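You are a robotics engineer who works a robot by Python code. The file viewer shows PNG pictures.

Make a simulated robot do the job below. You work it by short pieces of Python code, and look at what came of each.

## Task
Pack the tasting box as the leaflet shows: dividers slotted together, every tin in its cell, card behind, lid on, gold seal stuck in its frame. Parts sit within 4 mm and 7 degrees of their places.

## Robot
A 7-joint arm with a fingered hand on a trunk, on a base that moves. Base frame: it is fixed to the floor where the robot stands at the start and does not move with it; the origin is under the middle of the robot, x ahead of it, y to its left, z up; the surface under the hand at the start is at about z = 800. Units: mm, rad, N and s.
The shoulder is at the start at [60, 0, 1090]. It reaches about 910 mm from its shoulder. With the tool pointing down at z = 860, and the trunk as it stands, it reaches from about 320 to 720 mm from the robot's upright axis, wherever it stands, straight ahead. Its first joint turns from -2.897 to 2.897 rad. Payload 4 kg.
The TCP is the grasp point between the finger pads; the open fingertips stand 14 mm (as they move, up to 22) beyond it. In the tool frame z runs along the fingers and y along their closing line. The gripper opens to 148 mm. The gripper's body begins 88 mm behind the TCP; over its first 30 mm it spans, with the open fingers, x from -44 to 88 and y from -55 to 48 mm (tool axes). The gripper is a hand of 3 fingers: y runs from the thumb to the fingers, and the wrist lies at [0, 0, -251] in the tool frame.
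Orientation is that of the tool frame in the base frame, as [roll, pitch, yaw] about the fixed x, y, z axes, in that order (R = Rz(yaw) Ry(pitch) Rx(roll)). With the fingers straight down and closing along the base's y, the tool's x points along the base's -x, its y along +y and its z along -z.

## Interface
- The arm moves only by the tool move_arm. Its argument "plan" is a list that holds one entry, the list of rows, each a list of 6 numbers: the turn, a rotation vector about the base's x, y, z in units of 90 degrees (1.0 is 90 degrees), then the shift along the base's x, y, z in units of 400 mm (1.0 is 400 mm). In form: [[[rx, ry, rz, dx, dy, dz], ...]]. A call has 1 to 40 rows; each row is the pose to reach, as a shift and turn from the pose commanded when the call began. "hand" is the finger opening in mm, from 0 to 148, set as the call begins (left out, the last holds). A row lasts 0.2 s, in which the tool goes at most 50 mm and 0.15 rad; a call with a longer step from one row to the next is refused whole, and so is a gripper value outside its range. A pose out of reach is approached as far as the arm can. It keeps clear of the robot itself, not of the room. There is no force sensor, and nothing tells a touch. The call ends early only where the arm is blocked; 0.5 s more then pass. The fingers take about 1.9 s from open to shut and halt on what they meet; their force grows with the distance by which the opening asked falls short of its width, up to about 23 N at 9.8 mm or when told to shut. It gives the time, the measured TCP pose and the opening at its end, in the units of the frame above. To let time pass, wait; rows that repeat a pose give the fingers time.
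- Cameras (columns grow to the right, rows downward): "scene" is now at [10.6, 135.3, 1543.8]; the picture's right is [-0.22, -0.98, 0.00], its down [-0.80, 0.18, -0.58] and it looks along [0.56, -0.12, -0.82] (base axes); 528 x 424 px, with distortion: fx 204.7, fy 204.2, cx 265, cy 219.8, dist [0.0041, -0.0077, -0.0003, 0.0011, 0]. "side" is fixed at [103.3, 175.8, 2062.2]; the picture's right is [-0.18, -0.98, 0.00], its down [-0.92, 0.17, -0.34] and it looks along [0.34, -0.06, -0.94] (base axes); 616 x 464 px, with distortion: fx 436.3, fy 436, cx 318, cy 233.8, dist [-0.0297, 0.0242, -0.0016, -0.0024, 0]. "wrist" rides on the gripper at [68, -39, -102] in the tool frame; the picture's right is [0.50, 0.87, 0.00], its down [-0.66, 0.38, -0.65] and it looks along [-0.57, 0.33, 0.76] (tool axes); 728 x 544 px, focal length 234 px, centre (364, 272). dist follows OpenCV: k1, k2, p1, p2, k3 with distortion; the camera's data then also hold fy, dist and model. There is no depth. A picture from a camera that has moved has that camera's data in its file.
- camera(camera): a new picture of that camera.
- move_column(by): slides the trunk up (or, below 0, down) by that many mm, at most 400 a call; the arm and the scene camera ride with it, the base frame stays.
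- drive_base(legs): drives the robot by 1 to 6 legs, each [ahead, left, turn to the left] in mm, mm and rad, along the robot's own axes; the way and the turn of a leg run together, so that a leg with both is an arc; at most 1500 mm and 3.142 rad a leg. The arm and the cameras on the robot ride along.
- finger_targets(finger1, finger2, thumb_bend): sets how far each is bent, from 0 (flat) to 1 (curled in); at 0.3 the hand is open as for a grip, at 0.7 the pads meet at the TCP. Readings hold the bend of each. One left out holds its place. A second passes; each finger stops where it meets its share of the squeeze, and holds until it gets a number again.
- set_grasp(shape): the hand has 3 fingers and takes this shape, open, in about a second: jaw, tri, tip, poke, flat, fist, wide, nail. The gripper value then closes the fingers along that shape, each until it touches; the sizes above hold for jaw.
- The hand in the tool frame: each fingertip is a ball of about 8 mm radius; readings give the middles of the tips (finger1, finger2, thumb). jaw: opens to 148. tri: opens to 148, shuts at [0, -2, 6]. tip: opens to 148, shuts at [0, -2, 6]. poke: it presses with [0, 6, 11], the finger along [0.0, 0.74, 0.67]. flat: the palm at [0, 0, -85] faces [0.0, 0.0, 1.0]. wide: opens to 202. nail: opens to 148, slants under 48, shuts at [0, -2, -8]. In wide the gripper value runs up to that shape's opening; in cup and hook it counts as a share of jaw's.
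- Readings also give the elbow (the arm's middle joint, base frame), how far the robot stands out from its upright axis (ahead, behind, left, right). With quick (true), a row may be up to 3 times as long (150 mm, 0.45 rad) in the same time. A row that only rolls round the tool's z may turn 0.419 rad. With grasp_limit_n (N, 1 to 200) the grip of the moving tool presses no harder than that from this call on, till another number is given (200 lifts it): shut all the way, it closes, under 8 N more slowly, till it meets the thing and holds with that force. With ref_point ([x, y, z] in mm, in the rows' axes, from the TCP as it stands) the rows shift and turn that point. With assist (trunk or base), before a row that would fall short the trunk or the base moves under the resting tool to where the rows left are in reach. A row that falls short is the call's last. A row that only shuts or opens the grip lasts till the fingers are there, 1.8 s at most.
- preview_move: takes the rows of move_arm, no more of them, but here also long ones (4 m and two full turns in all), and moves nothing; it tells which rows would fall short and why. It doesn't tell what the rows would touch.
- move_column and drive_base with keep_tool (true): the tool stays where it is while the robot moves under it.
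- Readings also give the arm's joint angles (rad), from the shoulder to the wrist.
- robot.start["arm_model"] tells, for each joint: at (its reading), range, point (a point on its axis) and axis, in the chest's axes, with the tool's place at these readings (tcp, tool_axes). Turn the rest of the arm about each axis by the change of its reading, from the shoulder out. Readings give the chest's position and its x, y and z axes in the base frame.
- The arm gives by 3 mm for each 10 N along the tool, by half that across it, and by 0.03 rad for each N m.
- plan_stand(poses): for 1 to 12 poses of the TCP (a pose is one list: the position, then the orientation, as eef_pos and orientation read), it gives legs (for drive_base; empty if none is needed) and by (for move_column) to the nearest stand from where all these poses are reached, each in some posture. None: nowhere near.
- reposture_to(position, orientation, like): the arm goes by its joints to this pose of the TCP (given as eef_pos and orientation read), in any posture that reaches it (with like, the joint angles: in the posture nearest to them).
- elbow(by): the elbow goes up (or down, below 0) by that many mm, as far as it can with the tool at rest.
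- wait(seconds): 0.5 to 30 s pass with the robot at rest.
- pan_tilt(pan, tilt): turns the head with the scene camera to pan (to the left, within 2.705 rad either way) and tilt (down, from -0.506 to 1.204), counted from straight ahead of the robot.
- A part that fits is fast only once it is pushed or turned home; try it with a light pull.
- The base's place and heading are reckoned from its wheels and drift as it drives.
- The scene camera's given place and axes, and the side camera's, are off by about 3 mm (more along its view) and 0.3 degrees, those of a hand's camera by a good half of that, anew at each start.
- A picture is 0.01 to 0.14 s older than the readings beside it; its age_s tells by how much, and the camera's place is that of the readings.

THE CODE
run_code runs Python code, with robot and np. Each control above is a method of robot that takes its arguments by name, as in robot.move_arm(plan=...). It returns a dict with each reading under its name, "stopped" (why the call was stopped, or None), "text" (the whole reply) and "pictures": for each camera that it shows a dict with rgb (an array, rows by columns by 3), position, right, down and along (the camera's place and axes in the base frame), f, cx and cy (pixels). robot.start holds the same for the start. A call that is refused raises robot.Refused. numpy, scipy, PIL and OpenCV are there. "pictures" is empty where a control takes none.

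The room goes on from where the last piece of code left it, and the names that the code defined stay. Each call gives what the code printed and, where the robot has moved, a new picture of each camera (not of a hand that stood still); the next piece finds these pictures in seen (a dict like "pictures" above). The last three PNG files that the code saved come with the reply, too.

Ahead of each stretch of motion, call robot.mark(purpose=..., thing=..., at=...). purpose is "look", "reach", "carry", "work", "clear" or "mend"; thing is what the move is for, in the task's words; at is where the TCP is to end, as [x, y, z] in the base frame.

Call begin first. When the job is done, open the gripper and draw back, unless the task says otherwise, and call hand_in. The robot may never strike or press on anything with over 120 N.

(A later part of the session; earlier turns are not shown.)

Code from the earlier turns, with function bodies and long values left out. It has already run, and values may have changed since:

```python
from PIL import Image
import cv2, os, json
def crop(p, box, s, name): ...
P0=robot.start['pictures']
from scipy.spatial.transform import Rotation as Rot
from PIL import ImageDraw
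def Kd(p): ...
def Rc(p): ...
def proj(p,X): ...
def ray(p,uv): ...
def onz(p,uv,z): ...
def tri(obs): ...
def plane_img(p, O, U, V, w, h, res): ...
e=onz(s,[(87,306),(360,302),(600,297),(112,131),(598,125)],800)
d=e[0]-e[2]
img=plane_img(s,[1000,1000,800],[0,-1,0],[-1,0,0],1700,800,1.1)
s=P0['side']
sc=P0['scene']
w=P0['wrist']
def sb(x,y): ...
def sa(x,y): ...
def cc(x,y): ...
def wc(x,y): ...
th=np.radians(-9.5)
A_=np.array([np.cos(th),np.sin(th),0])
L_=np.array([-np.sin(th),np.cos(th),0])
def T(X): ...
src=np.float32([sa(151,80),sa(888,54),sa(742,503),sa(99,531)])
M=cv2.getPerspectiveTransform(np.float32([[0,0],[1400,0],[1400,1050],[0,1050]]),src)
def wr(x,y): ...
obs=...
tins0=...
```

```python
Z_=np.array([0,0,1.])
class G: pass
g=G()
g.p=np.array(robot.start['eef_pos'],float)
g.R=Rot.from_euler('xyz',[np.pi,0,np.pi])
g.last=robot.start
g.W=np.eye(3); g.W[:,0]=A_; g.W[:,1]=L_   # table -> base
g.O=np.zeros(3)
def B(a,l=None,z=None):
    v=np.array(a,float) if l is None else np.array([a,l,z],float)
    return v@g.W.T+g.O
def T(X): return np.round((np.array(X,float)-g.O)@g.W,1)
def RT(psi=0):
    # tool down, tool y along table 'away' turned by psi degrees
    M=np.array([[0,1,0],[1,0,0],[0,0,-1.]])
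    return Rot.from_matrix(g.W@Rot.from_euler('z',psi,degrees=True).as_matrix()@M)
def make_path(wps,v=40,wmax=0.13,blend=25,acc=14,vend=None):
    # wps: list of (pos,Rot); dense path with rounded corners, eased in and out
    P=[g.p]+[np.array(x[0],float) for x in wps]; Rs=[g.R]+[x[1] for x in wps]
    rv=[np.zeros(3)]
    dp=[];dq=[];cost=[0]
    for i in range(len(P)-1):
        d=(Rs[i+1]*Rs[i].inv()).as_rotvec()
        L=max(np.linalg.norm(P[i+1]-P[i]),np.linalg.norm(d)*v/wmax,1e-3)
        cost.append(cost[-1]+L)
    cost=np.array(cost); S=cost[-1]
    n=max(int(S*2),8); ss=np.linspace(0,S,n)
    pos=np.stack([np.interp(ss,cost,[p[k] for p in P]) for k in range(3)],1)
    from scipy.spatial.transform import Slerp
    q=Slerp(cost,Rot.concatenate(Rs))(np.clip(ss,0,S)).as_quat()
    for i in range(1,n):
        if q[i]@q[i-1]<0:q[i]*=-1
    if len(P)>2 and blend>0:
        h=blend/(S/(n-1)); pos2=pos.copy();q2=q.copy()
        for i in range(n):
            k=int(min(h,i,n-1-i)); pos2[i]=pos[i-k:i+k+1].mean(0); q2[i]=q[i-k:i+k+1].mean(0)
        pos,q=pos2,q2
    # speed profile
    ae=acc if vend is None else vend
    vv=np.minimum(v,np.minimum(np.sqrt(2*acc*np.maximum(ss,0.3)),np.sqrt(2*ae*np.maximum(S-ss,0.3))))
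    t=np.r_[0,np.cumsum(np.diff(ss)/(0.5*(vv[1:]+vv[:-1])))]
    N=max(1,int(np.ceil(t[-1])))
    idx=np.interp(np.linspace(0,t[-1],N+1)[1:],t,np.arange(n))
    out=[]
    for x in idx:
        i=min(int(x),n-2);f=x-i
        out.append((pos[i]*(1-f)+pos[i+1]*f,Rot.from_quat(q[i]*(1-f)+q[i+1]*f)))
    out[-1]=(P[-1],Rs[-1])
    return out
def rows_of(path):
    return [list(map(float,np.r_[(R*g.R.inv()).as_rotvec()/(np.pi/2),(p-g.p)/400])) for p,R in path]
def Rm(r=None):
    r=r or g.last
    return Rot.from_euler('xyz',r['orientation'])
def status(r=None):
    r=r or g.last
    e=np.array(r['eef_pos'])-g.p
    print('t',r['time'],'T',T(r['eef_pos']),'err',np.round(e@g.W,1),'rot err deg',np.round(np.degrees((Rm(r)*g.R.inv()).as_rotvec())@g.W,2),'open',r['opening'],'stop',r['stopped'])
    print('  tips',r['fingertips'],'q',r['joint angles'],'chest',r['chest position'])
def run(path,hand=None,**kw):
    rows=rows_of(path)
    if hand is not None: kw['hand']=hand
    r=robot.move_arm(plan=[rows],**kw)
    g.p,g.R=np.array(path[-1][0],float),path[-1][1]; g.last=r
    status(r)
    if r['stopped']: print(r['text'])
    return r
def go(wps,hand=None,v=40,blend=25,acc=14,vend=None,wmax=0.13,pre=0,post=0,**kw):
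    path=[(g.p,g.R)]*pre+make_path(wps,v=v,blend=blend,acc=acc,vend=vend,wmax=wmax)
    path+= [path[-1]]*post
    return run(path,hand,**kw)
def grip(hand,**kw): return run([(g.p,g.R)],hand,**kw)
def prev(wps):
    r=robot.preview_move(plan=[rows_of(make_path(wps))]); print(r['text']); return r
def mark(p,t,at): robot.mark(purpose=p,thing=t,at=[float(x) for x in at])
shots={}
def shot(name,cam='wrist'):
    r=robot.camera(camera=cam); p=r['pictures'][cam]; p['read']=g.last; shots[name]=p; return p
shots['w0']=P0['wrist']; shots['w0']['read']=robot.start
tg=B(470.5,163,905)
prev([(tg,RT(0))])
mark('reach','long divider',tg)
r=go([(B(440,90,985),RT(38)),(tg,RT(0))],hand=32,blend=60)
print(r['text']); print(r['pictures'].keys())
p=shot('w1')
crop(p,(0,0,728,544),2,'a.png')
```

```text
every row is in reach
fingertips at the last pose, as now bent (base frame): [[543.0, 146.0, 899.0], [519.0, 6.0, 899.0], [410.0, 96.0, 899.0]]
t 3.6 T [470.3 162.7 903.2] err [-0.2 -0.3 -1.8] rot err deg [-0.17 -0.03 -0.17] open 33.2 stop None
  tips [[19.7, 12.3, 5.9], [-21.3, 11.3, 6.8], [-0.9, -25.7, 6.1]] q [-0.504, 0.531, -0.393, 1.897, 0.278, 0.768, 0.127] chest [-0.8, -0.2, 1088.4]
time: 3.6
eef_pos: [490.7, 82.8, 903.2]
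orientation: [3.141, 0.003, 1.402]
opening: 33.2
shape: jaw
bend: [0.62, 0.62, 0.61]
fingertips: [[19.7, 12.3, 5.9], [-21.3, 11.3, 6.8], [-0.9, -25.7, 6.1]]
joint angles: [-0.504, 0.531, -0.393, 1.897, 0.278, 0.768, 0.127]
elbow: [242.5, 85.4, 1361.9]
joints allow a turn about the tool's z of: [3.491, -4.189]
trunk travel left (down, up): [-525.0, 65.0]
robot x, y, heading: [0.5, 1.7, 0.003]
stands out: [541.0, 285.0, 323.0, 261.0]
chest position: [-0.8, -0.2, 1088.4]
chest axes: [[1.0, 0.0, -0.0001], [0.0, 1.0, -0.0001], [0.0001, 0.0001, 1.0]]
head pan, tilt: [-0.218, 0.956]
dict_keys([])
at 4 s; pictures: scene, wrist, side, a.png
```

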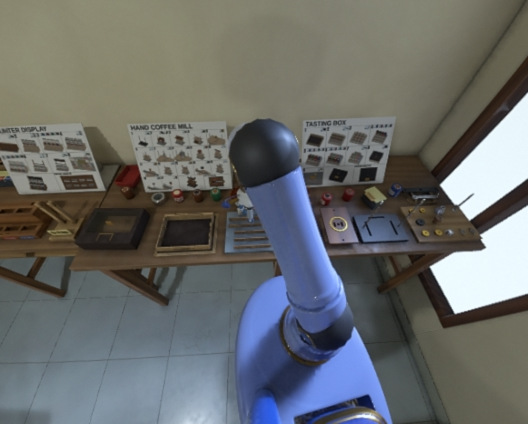

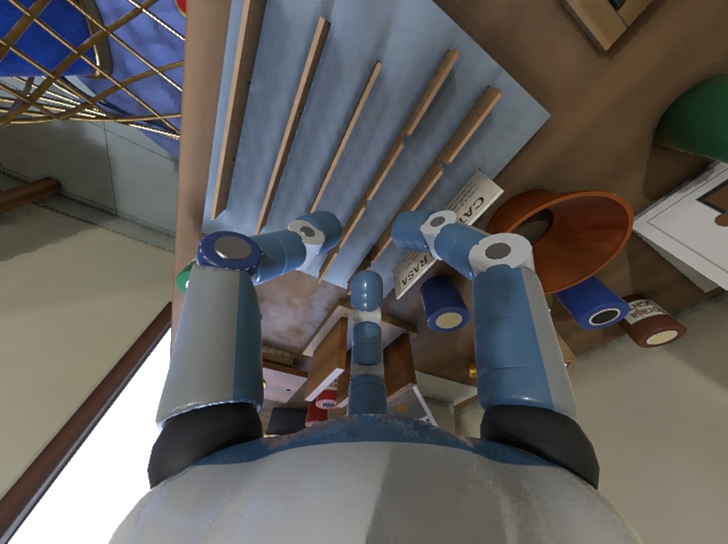

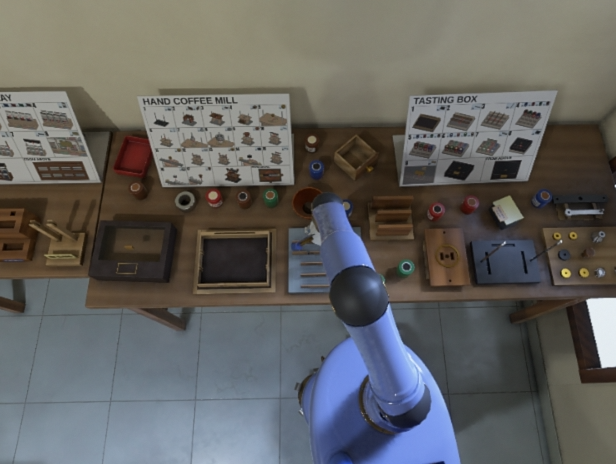

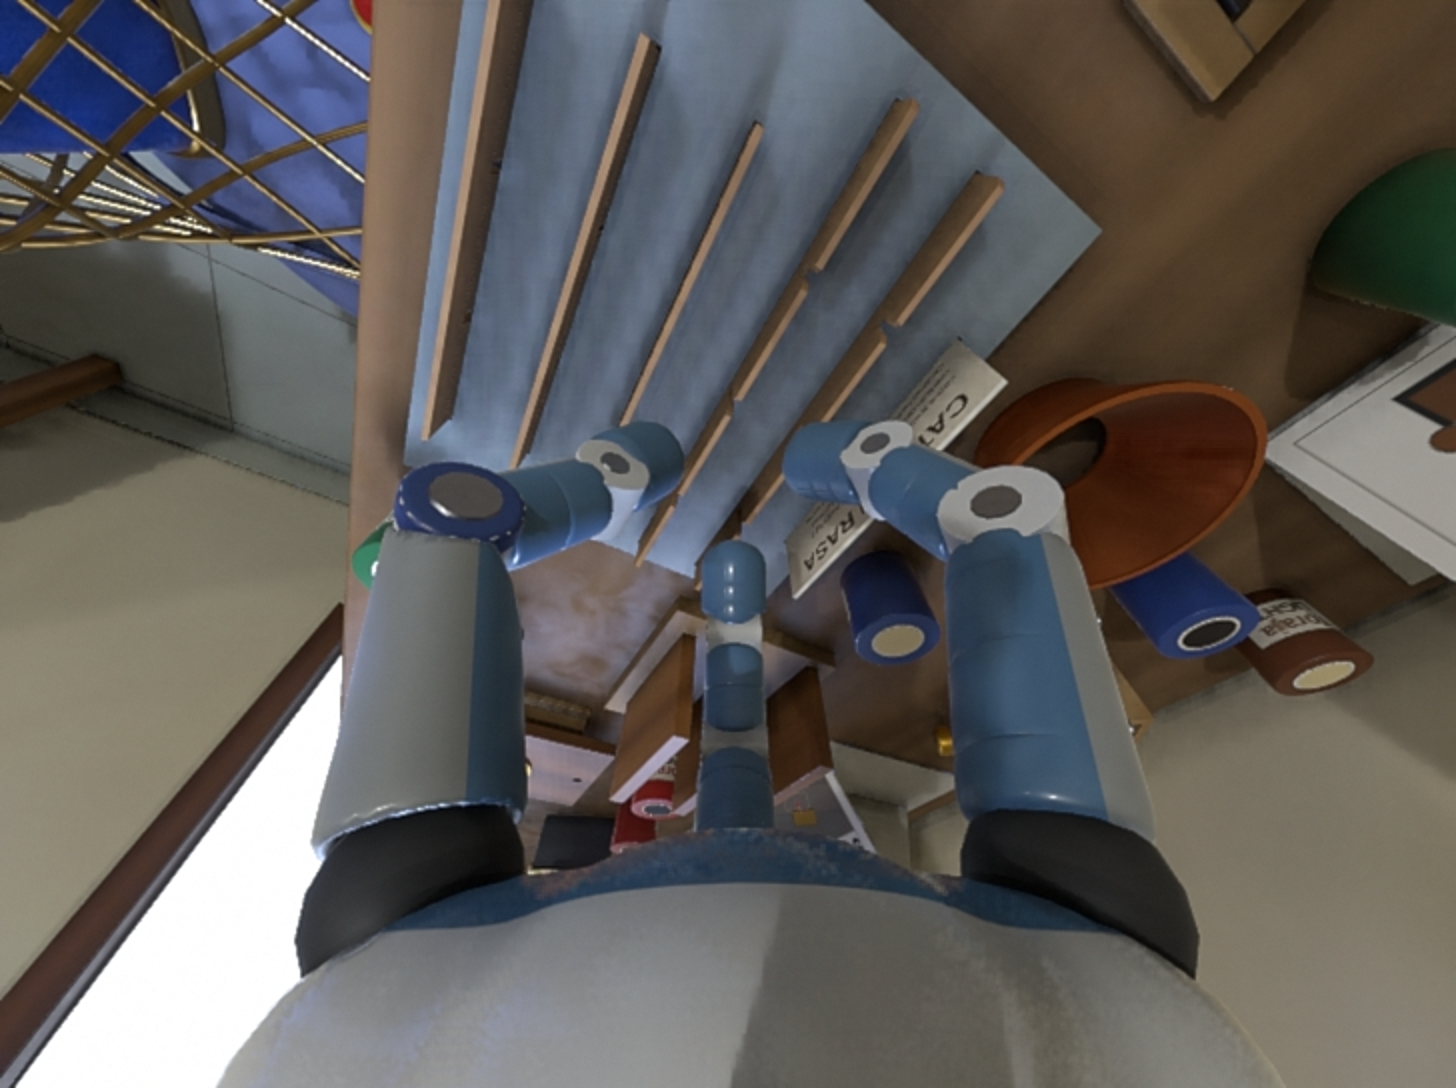

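```python
def ortho(p,a0,a1,l0,l1,z,res,grid=10):
    # top view at height z: up = +a, right = -l
    img=plane_img(p,B(a1,l1,z),-g.W[:,1],-g.W[:,0],l1-l0,a1-a0,res)
    im=Image.fromarray(img);d=ImageDraw.Draw(im)
    if grid:
        for a in np.arange(np.ceil(a0/grid)*grid,a1+.01,grid):
            y=(a1-a)/res; d.line([(0,y),(10,y)],fill=(255,255,0)); d.text((12,y-5),'%g'%a,fill=(255,255,0))
        for l in np.arange(np.ceil(l0/grid)*grid,l1+.01,grid):
            x=(l1-l)/res; d.line([(x,0),(x,10)],fill=(255,255,0)); d.text((x-8,12),'%g'%l,fill=(255,255,0))
            for a in np.arange(np.ceil(a0/grid)*grid,a1+.01,grid):
                y=(a1-a)/res; d.point([(x,y),(x+1,y),(x-1,y),(x,y+1),(x,y-1)],fill=(255,255,0))
    return im
def zoom(p,c,h=20,s=10,pts=None,lines=None,gamma=1):
    x0,y0=int(round(c[0]))-h,int(round(c[1]))-h
    rgb=p['rgb']
    if gamma!=1: rgb=(255*(rgb/255.)**gamma).astype(np.uint8)
    im=Image.fromarray(rgb).crop((x0,y0,x0+2*h,y0+2*h)).resize((2*h*s,2*h*s),Image.BICUBIC)
    d=ImageDraw.Draw(im)
    f=lambda u,v:((u-x0+.5)*s-.5,(v-y0+.5)*s-.5)
    st=5 if h<=20 else (10 if h<=60 else 20)
    for u in range(int(np.ceil(x0/st))*st,x0+2*h,st):
        x=f(u,0)[0]; d.line([(x,0),(x,6)],fill=(255,255,0)); d.text((x-8,7),str(u),fill=(255,255,0))
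    for v in range(int(np.ceil(y0/st))*st,y0+2*h,st):
        y=f(0,v)[1]; d.line([(0,y),(6,y)],fill=(255,255,0)); d.text((8,y-5),str(v),fill=(255,255,0))
    if pts is not None:
        for u,v in pts:
            if np.isfinite(u):
                x,y=f(u,v); d.ellipse([x-2,y-2,x+2,y+2],fill=(255,0,0))
    if lines is not None:
        for ln in lines:
            q=[f(u,v) for u,v in ln if np.isfinite(u)]
            if len(q)>1:d.line(q,fill=(0,255,0))
    return im
def sheet(ims,n,name):
    w=max(i.width for i in ims);h=max(i.height for i in ims)
    S=Image.new('RGB',((w+4)*n,(h+4)*int(np.ceil(len(ims)/n))))
    for k,i in enumerate(ims): S.paste(i,((k%n)*(w+4),(k//n)*(h+4)))
    S.save(name)
def tool2base(r,X): return Rm(r).apply(np.array(X,float))+np.array(r['eef_pos'])
def ball(p,C,rad=8):
    v=C-p['position'];D=np.linalg.norm(v);v=v/D
    e1=np.cross(v,[0.3,0.2,1]);e1/=np.linalg.norm(e1);e2=np.cross(v,e1)
    t=np.linspace(0,2*np.pi,60);k=rad/D
    return proj(p,p['position']+100*(np.sqrt(1-k*k)*v+k*(np.outer(np.cos(t),e1)+np.outer(np.sin(t),e2))))
ims=[]
for n in ('w0','w1'):
    p=shots[n];r=p['read']
    print(n,Rm(r).inv().apply(p['position']-np.array(r['eef_pos'])),Rc(p)@Rm(r).as_matrix())
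    for tp in r['fingertips']:
        C=tool2base(r,tp); ims.append(zoom(p,proj(p,C)[0],45,5,lines=[ball(p,C)]))
sheet(ims,3,'a.png')
ortho(shots['w1'],340,560,40,290,835,0.2).save('b.png')
```

```text
w0 [  69.07693364  -39.00180421 -102.67690347] [[ 4.98713743e-01  8.66704613e-01 -2.13655608e-04]
 [-6.55476514e-01  3.76900757e-01 -6.54423487e-01]
 [-5.67106873e-01  3.26484322e-01  7.56106641e-01]]
w1 [  68.59958409  -39.07150138 -102.02943125] [[ 0.50055523  0.8657127   0.00141141]
 [-0.65500673  0.37978799 -0.65321296]
 [-0.56607238  0.3259694   0.75709494]]
at 4 s; pictures: a.png, b.png
```

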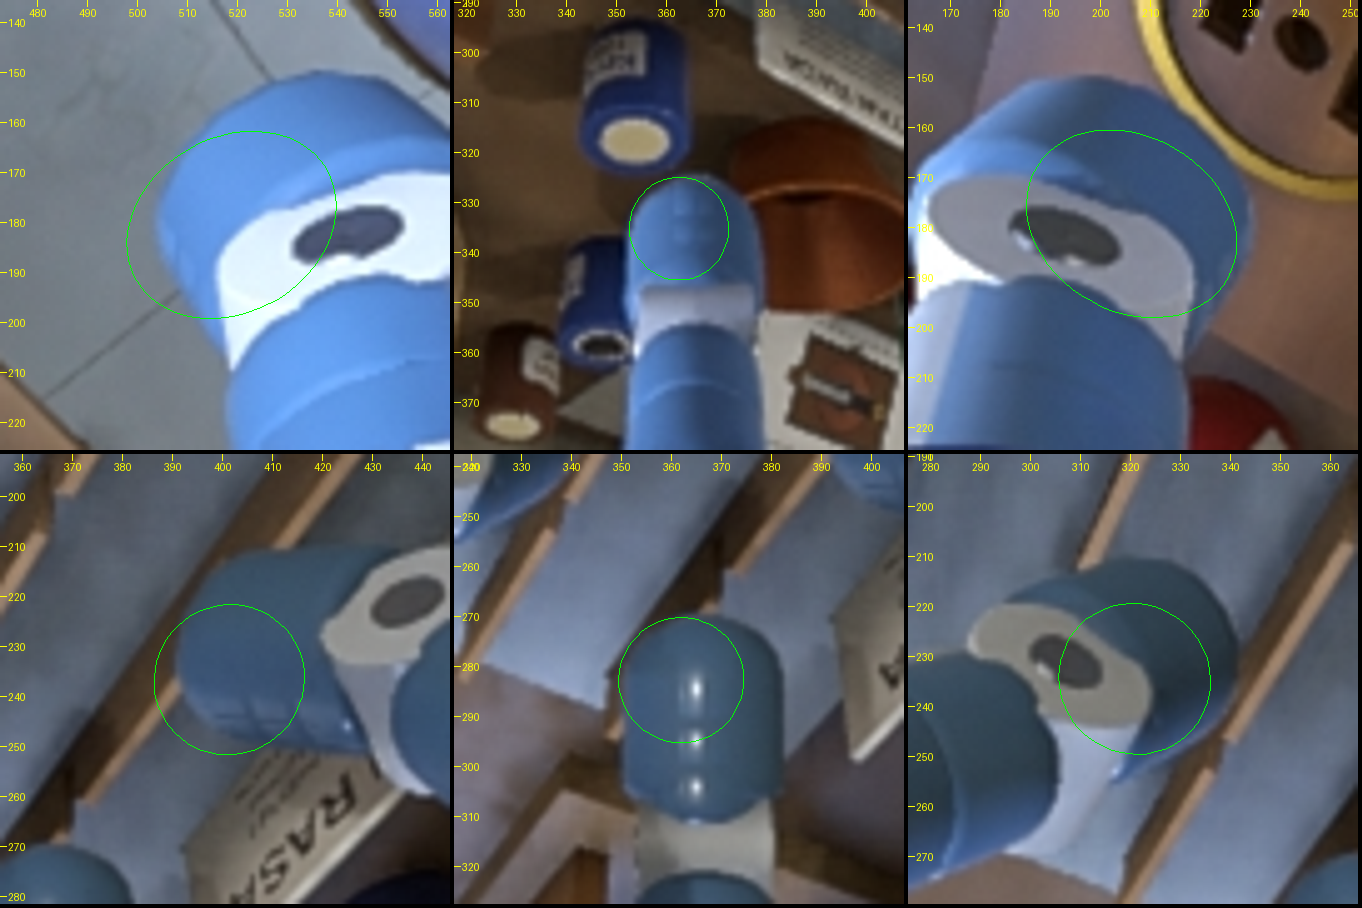

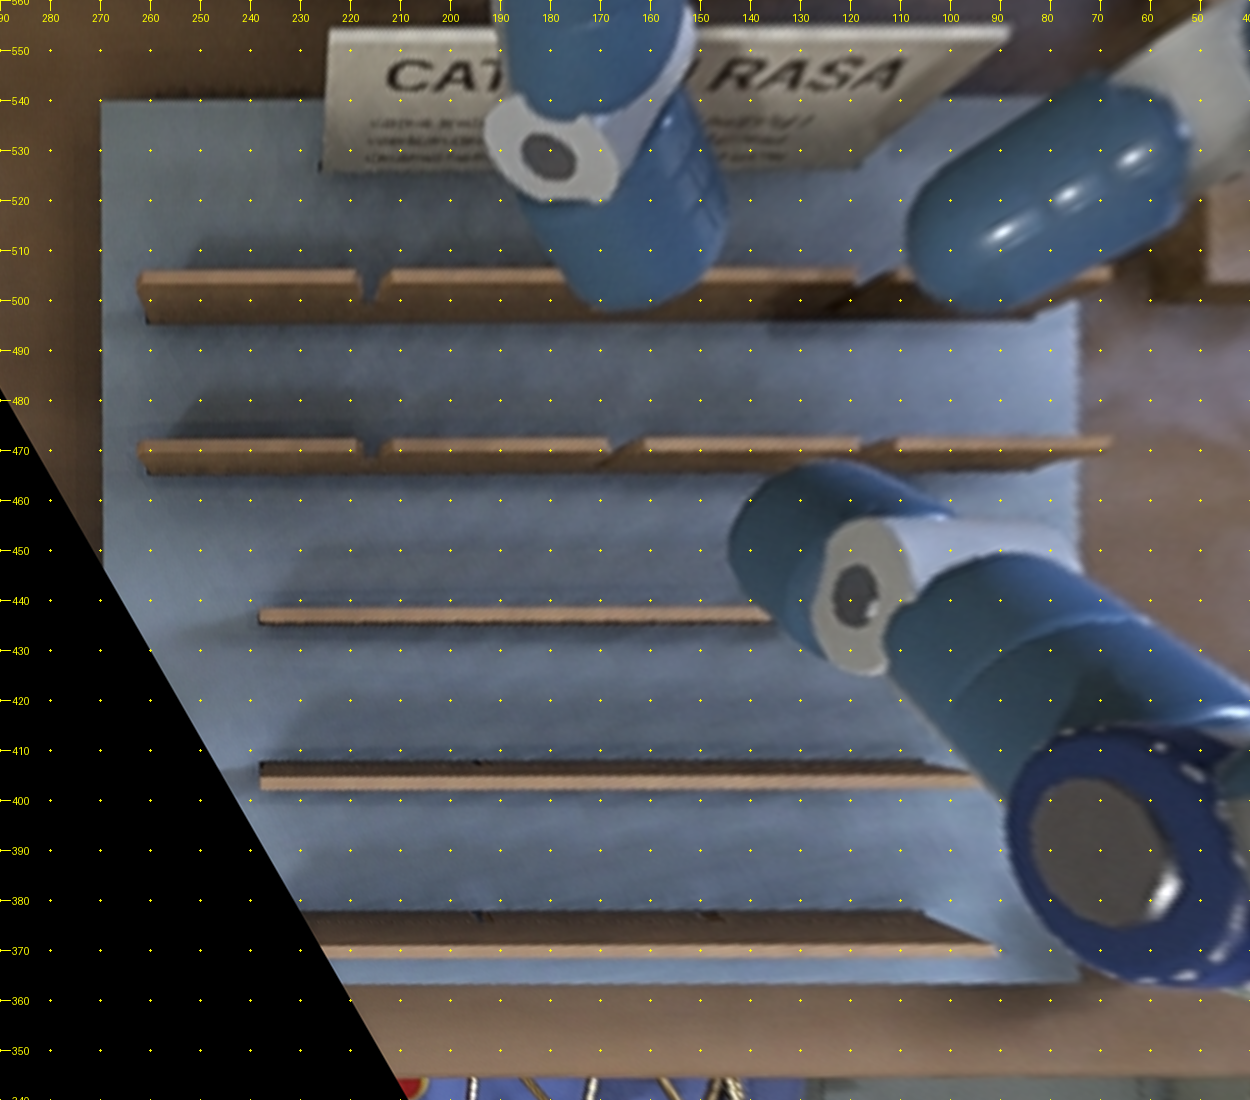

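```python
def toolcam(p):
    r=p['read'];q=dict(p)
    q['position']=np.array([68.,-39,-102])+np.array([-1.15,-2,0])
    M=np.array([[0.5,0.866,0],[-0.655,0.378,-0.654],[-0.5665,0.327,0.7564]])
    q['right'],q['down'],q['along']=M
    return q
def onplane(p,uv,P,n):
    v=ray(p,uv);t=((np.array(P)-p['position'])@n)/(v@n);return p['position']+v*t[:,None]
er=np.array([np.cos(np.radians(30)),np.sin(np.radians(30)),0]);en=np.array([er[1],-er[0],0])
for nm,pts in (('w1',[(873,443,9),(995,500,11)]),('w0',[(1086,365,9),(1126,489,11)])):
    q=toolcam(shots[nm])
    for u,v,off in pts:
        X=onplane(q,[wc(u,v)],en*off,en)[0];print(nm,'radial',round(X@er,1),'z',round(X[2],1))
guess={'rackBL':B(553,273.5,811),'L1left':B(503,261,835),'L2left':B(469,261,835),'L2right':B(469,66,835),'cardTL':B(537,223,857),'cardTR':B(537,104,857),
'blue/white':B(606,100,852),'brown/white':B(840,199,852),'blue/black':B(741,186,852),'plateBR':B(553,315,806),'S2left':B(401,236,835),'S3right':B(367,89,835)}
ims=[];ims2=[]
for k,X in guess.items():
    ims.append(zoom(shots['w0'],proj(shots['w0'],X)[0],15,11))
    ims2.append(zoom(shots['w1'],proj(shots['w1'],X)[0],15,11))
sheet(ims,4,'a.png');sheet(ims2,4,'b.png')
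```

```text
w1 radial 39.8 z -9.0
w1 radial 52.3 z -41.9
w0 radial 78.7 z -15.4
w0 radial 66.2 z -49.1
at 4 s; pictures: a.png, b.png
```

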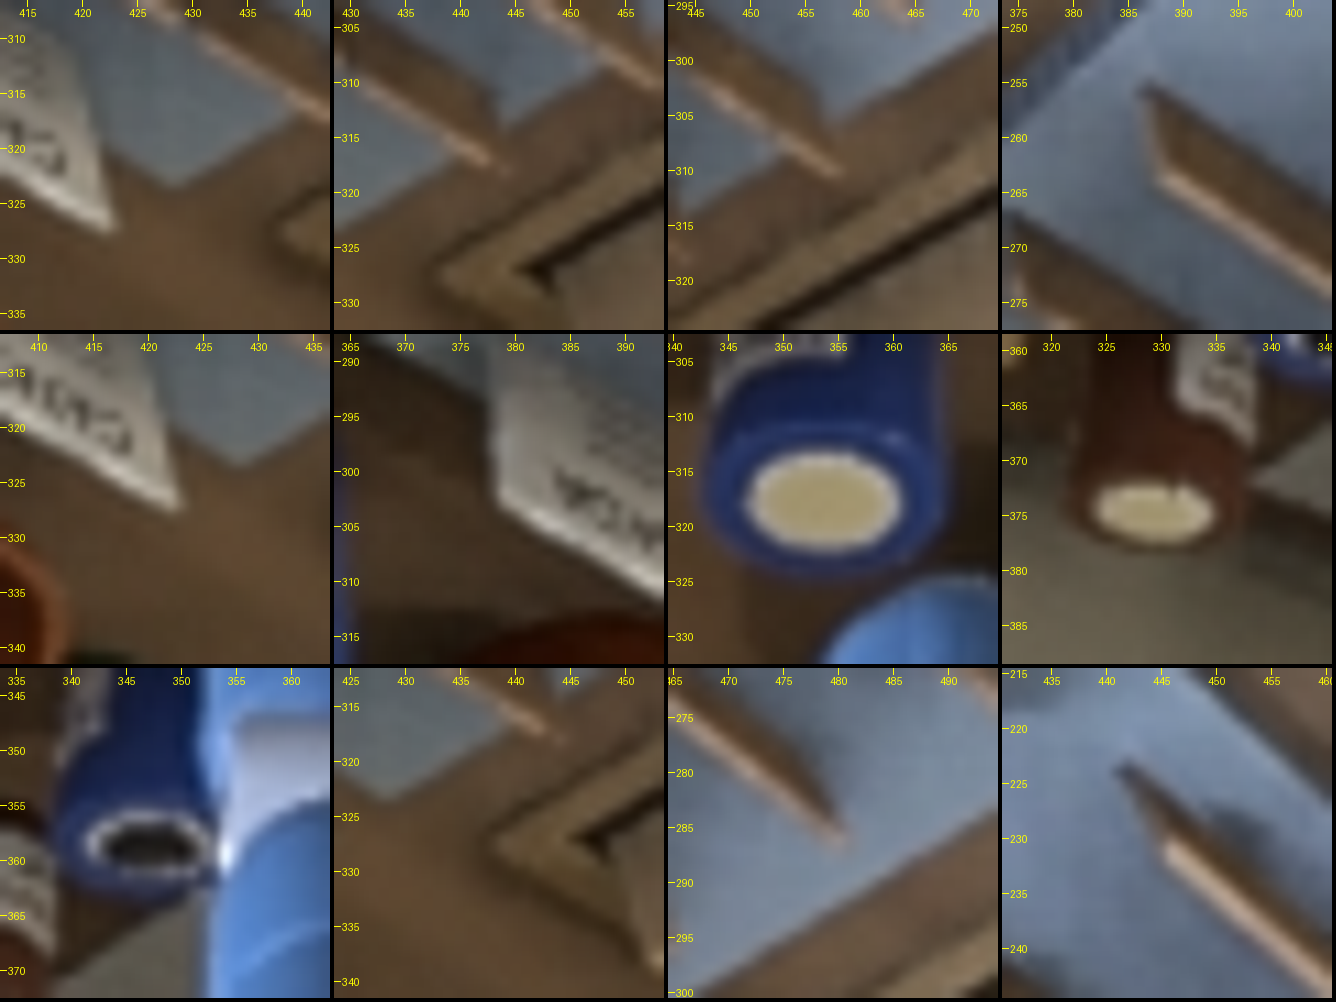

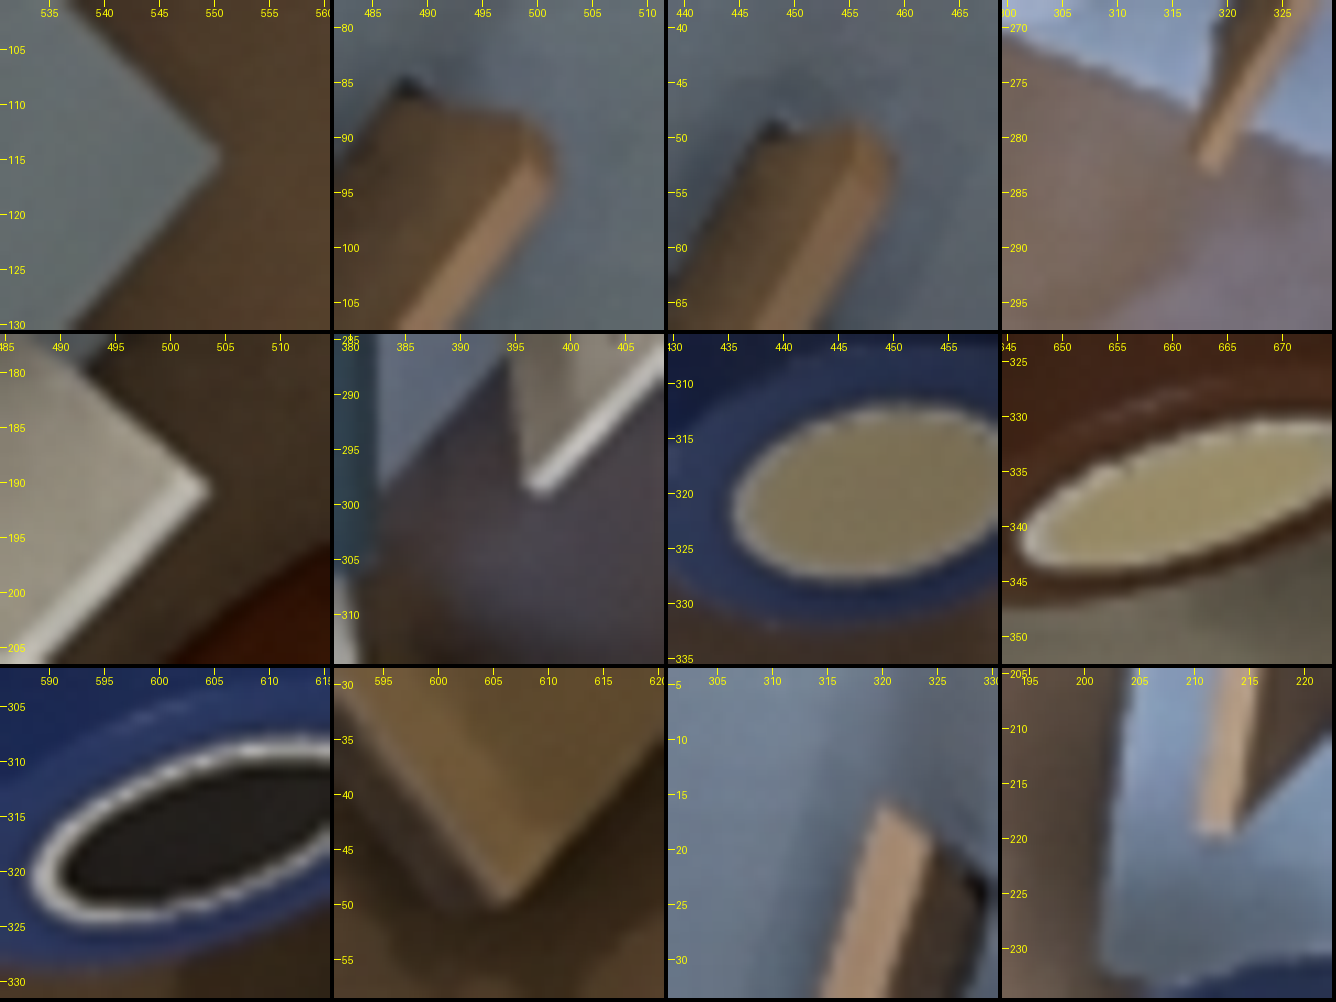

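```python
from scipy.optimize import least_squares
def blob(p,c,h,thr=None):
    # ellipse centre of the bright disc/ring near c
    x0,y0=int(c[0])-h,int(c[1])-h
    im=p['rgb'][y0:y0+2*h,x0:x0+2*h].astype(np.float32).min(2)
    up=cv2.resize(im,None,fx=6,fy=6,interpolation=cv2.INTER_CUBIC)
    m=(up>thr).astype(np.uint8)
    cs,_=cv2.findContours(m,cv2.RETR_EXTERNAL,cv2.CHAIN_APPROX_NONE)
    ctr=((c[0]-x0+.5)*6-.5,(c[1]-y0+.5)*6-.5)
    cs=[k for k in cs if len(k)>20 and cv2.pointPolygonTest(cv2.convexHull(k),ctr,False)>0]
    k=max(cs,key=len);e=cv2.fitEllipse(k)
    return np.array([(e[0][0]+.5)/6-.5+x0,(e[0][1]+.5)/6-.5+y0]),np.array(e[1])/6
print(blob(shots['w1'],(448,320),20,62),blob(shots['w1'],(663,337),25,55),blob(shots['w1'],(605,316),25,70))
OBS={
'rackBL':{'w0':(428.3,323.7),'w1':(551,114.8)},
'L2right':{'w0':(387.8,263.3),'w1':(318.2,282.8)},
'cardTL':{'w0':(422.8,326.9),'w1':(502.6,189.8)},
'cardTR':{'w0':(378.6,303.0),'w1':(396.8,298.9)},
'blue/white':{'w0':(353.6,317.6),'w1':(448.1,319.5)},
'brown/white':{'w0':(329.3,374.7),'w1':(662.0,337.0)},
'blue/black':{'w0':(347.1,358.6),'w1':(604.3,316.0)},
'plateBR':{'w0':(438.0,327.4),'w1':(606.2,50.3)},
'S2left':{'w0':(480.6,286.3),'w1':(322.3,17.2)},
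'S3right':{'w0':(445.5,230.6),'w1':(211.6,219.9)},
}
M0=np.array([[0.5,0.866,0],[-0.655,0.378,-0.654],[-0.5665,0.327,0.7564]])
u_,_,vt=np.linalg.svd(M0);M0=u_@vt
C0=np.array([68.3,-39.3,-102.2])
def corr(p,x,d=None):
    # x: mount error (3 mm, 3 deg) in the camera's own axes
    q=dict(p);R=Rc(p.get('raw',p));u_,_,vt=np.linalg.svd(R);R=u_@vt
    if d is not None: x=x+d
    q['raw']=p.get('raw',{k:p[k] for k in ('position','right','down','along')})
    q['position']=q['raw']['position']+x[:3]@R
    q['right'],q['down'],q['along']=Rot.from_rotvec(np.radians(x[3:6])).as_matrix().T@R
    return q
TC={'position':C0,'right':M0[0],'down':M0[1],'along':M0[2],'f':233.5,'cx':364.,'cy':272.}
# mirror pairs (left, right, rough depth) and points on the mirror plane
w0=shots['w0'];w1=shots['w1']
sheet([zoom(w0,(178,243),25,7),zoom(w0,(563,244),25,7),zoom(w0,(192,183),25,7),zoom(w0,(543,182),25,7),
       zoom(w0,(150,475),25,7),zoom(w0,(597,475),25,7),zoom(w0,(366,400),25,7),zoom(w0,(366,345),25,7),
       zoom(w0,(260,425),25,7),zoom(w0,(484,425),25,7),zoom(w0,(115,535),25,7),zoom(w0,(635,535),25,7)],4,'a.png')
```

```text
(array([448.44349035, 319.90882492]), array([15.96941503, 27.31943258])) (array([666.55094655, 345.78931173]), array([39.83658854, 55.22445679])) (array([604.06778971, 316.24180603]), array([14.28449758, 33.83069865]))
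at 4 s; pictures: a.png
```

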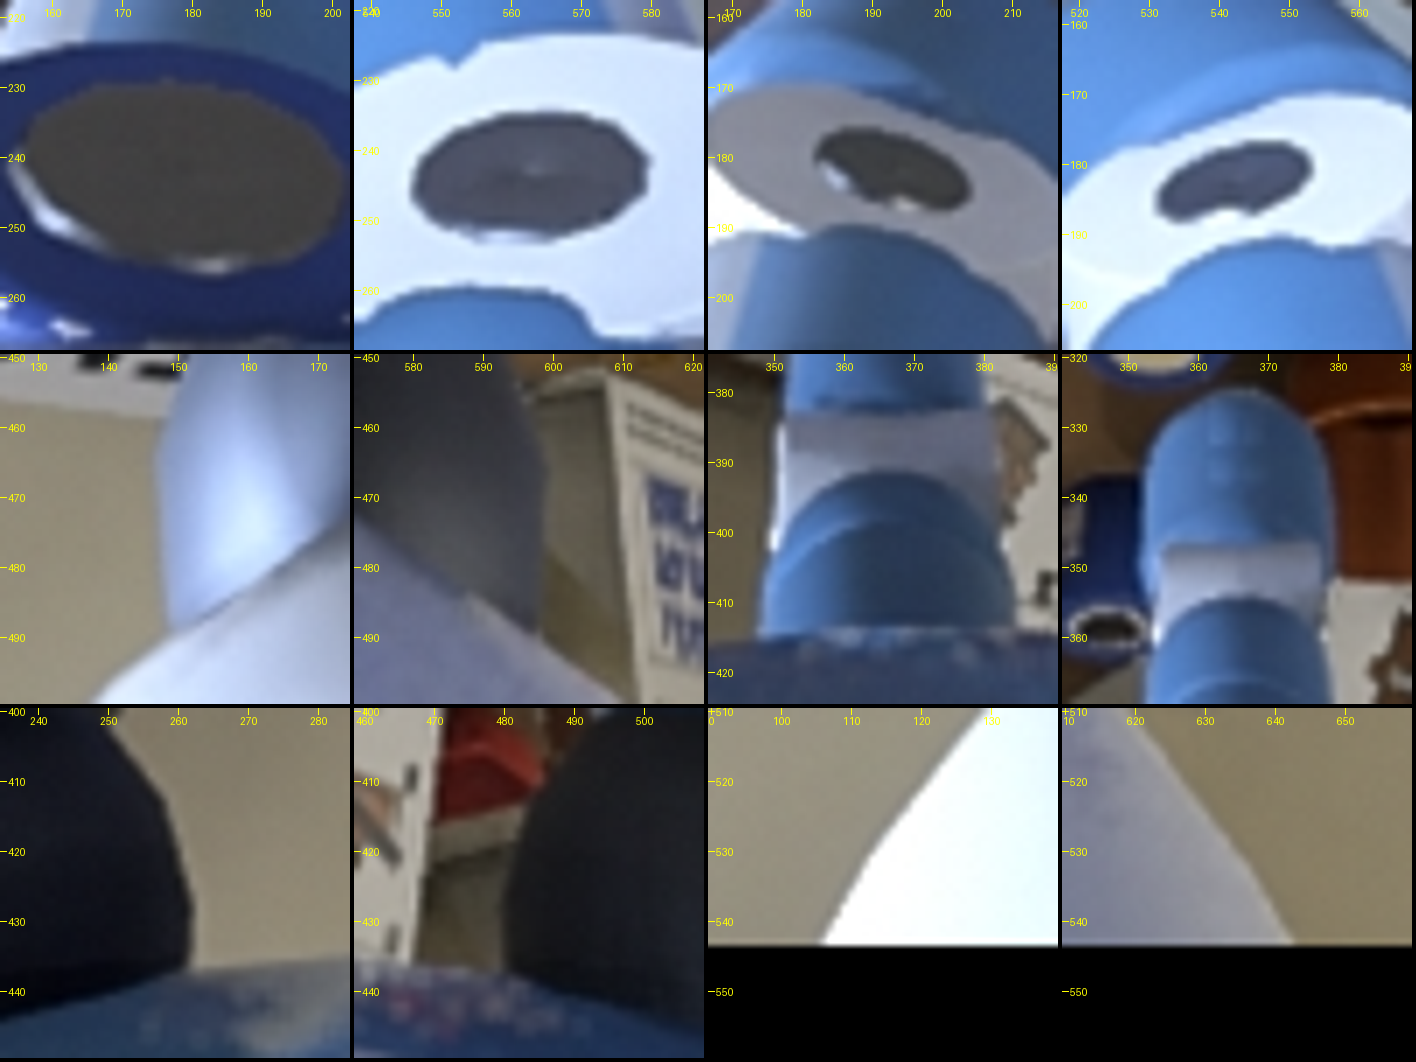

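```python
OBS['blue/white']['w1']=(448.4,319.9);OBS['blue/black']['w1']=(604.1,316.2)
MIR=[(370.1,243,63.8),(367.5,182,86.3),(366.4,400,120),(365.5,340,178),(372,445,47)]
def BA(OBS,extra=None,verbose=True,x0=None):
    names=sorted({n for o in OBS.values() for n in o}); keys=list(OBS)
    X0=np.array([tri([(shots[n],uv) for n,uv in OBS[k].items()])[0] for k in keys])
    def un(z):
        return z[:6],z[6:6+6*len(names)].reshape(-1,6),z[6+6*len(names):].reshape(-1,3)
    def f(z):
        x,D,X=un(z);res=[x[:3]/1.7,x[3:]/0.22,(D[:,:3]/0.25).ravel(),(D[:,3:]/0.06).ravel()]
        cams={n:corr(shots[n],x,D[i]) for i,n in enumerate(names)}
        for k,P in zip(keys,X):
            for n,uv in OBS[k].items(): res.append((proj(cams[n],P)[0]-uv)/0.4)
        tc=corr(TC,x)
        for u,v,d in MIR:
            P=C0+d*(M0[2]+M0[1]*(v-272)/233.5); P=P-(P@M0[0])*M0[0]
            res.append([(proj(tc,P)[0][0]-u)/0.5])
        return np.concatenate(res)
    sol=least_squares(f,np.r_[np.zeros(6+6*len(names)),X0.ravel()],loss='soft_l1',f_scale=2)
    x,D,X=un(sol.x);cov=np.linalg.inv(sol.jac.T@sol.jac)
    if verbose:
        print('mount',np.round(x,2),'sd',np.round(np.sqrt(np.diag(cov)[:6]),2),'cost',round(sol.cost,1))
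        for k,P in zip(keys,X):
            print(k,T(P),[np.round(proj(corr(shots[n],x,D[names.index(n)]),P)[0]-uv,1).tolist() for n,uv in OBS[k].items()])
    return x,dict(zip(keys,X)),dict(zip(names,D))
g.x,PT,DD=BA(OBS)
def C(n): return corr(shots[n],g.x)
ortho(C('w1'),340,560,40,290,PT['S2left'][2],0.2).save('b.png')
```

```text
mount [-1.85 -0.87 -0.34  0.07  0.15 -0.06] sd [0.15 1.59 1.58 0.13 0.08 0.11] cost 5.5
rackBL [553.1 275.7 811.2] [[0.3, -0.4], [0.1, 0.1]]
L2right [471.1  65.5 831.7] [[0.2, -0.2], [0.1, 0.1]]
cardTL [537.7 225.4 853.5] [[-0.1, 0.1], [-0.0, -0.0]]
cardTR [539.1 104.  853.3] [[0.3, -0.5], [0.2, 0.2]]
blue/white [611.   99.7 847.2] [[0.0, -0.0], [0.0, 0.0]]
brown/white [849.9 201.2 847.3] [[-0.0, 0.2], [-0.0, -0.1]]
blue/black [750.5 187.5 846.9] [[-0.0, 0.1], [-0.0, -0.0]]
plateBR [555.1 314.8 804.2] [[-0.2, 0.2], [-0.1, -0.1]]
S2left [401.  238.3 831.9] [[-0.2, 0.0], [-0.0, -0.0]]
S3right [367.7  88.9 832.9] [[-0.2, 0.1], [-0.1, -0.1]]
at 4 s; pictures: b.png
```

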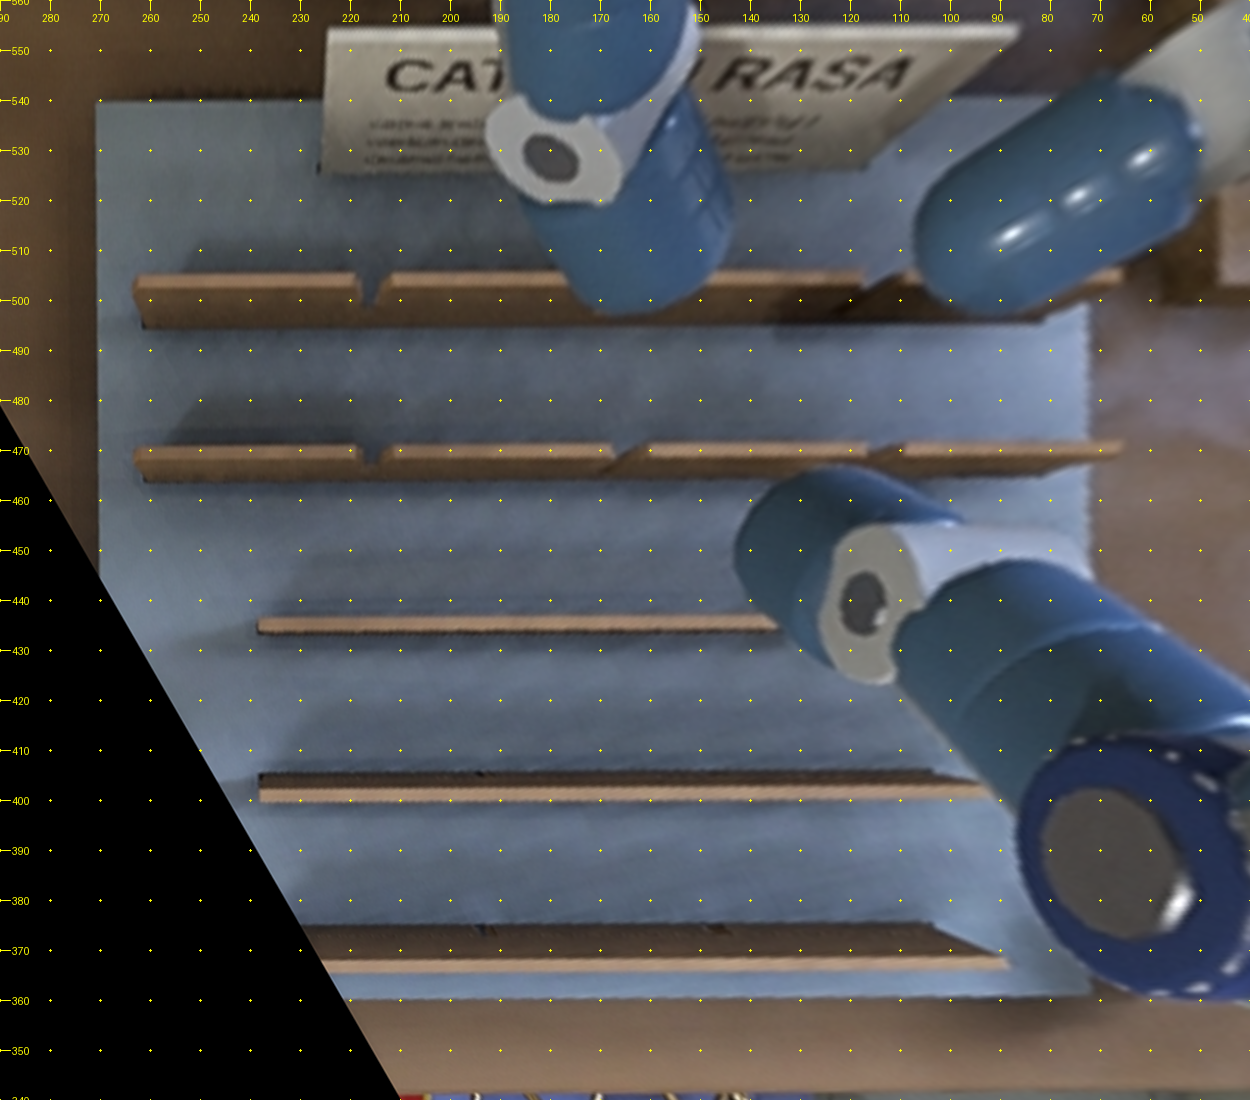

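```python
tg=B(473.9,184.3,835.3)
mark('reach','long divider',tg)
go([(B(473.9,184.3,862),RT(0.3)),(tg,RT(0.3))],hand=17,v=22,blend=15,vend=4)
p=shot('w2');p=C('w2')
crop(p,(200,60,560,380),4,'a.png')
ortho(p,420,540,40,290,832,0.2).save('b.png')
```

```text
t 5.5 T [473.1 183.6 835.1] err [-0.8 -0.7 -0.2] rot err deg [-0.23  0.09  0.1 ] open 17.1 stop None
  tips [[13.9, 8.1, 4.6], [-14.7, 8.7, 5.1], [0.6, -16.2, 5.6]] q [-0.496, 0.698, -0.337, 1.873, 0.361, 0.634, 0.096] chest [-0.7, -0.1, 1088.2]
at 5 s; pictures: scene, wrist, side, a.png, b.png
```

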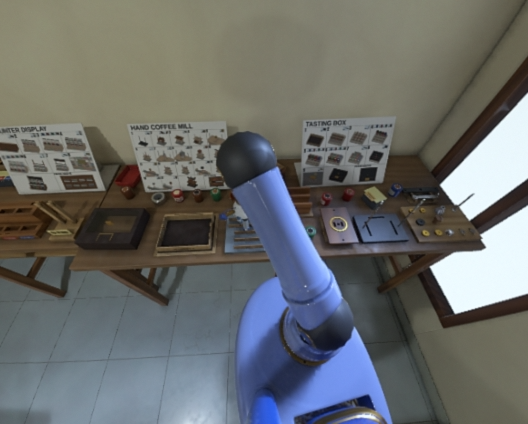

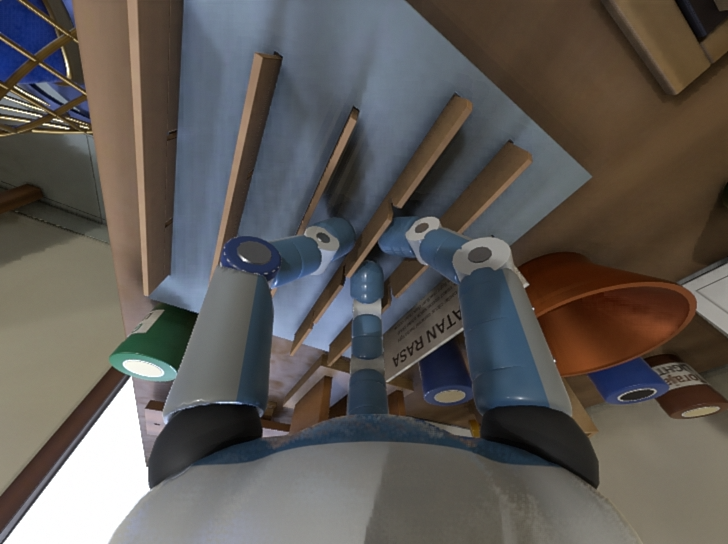

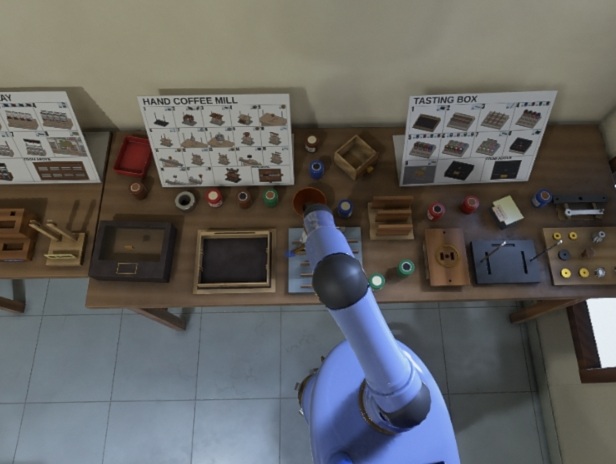

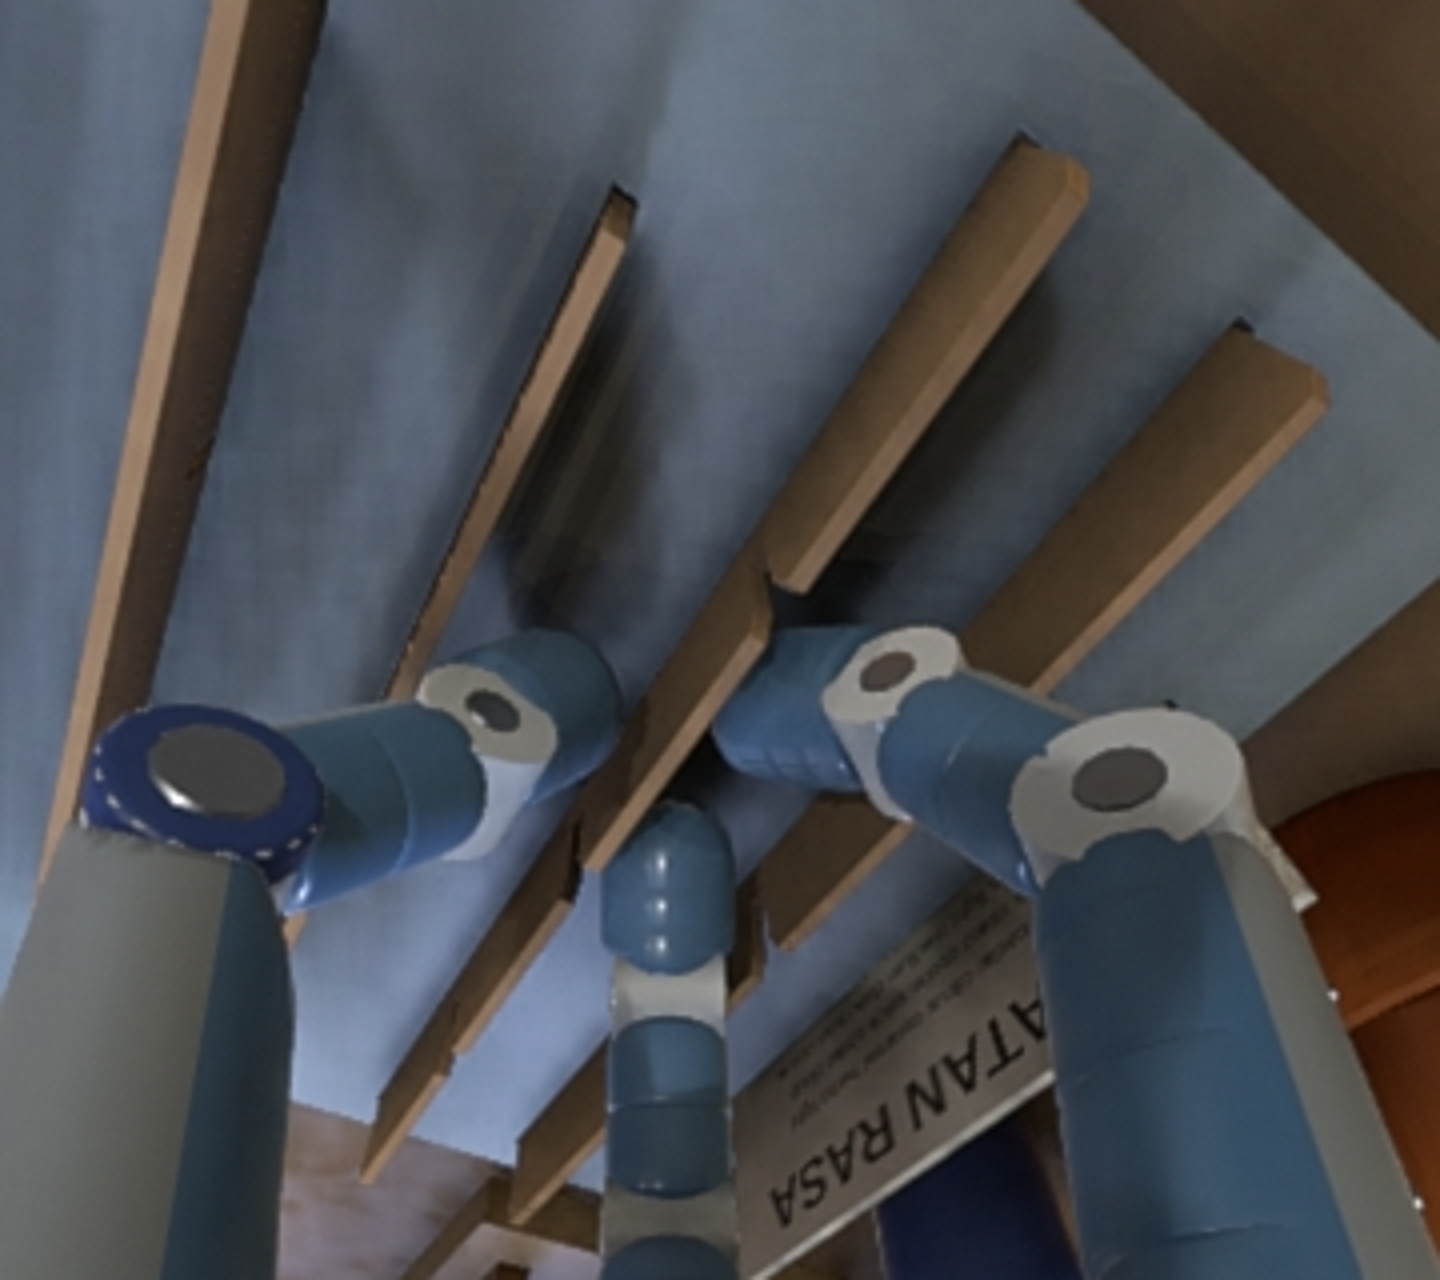

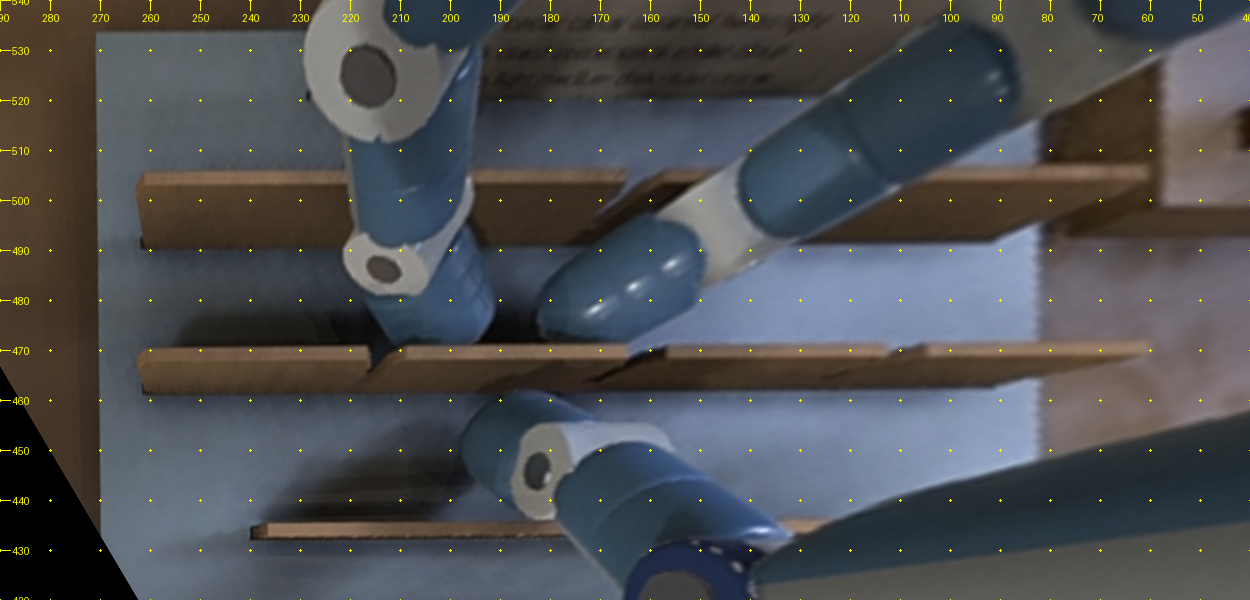

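```python
for n in ('w0','w1','w2'):
    p=shots[n];r=p['read']
    print(n,T(p['position']),np.round(Rm(r).inv().apply(p['position']-np.array(r['eef_pos'])),2),np.round(np.degrees(Rot.from_matrix((Rc(p)@Rm(r).as_matrix()).T@M0).as_rotvec()),2),p['age_s'])
p=shot('tmp');print(p['position'],p['along'],shots['w2']['position'],shots['w2']['along'])
ks=list(PT)
sheet([zoom(C('w2'),proj(C('w2'),PT[k])[0],22,7,pts=proj(C('w2'),PT[k])) for k in ks],4,'a.png');print(ks)
```

```text
w0 [ 302.9 -125.  1147.5] [  69.08  -39.   -102.68] [-0.02 -0.01  0.08] 0.041
w1 [ 431.4  231.7 1005. ] [  68.6   -39.07 -102.03] [ 0.11  0.02 -0.04] 0.051
w2 [432.7 250.8 936.3] [  67.04  -40.03 -101.41] [-0.02  0.07 -0.08] 0.024
[468.2 175.9 936.3] [ 0.2329 -0.6127 -0.7553] [468.2 175.9 936.3] [ 0.2329 -0.6127 -0.7553]
['rackBL', 'L2right', 'cardTL', 'cardTR', 'blue/white', 'brown/white', 'blue/black', 'plateBR', 'S2left', 'S3right']
at 5 s; pictures: a.png
```

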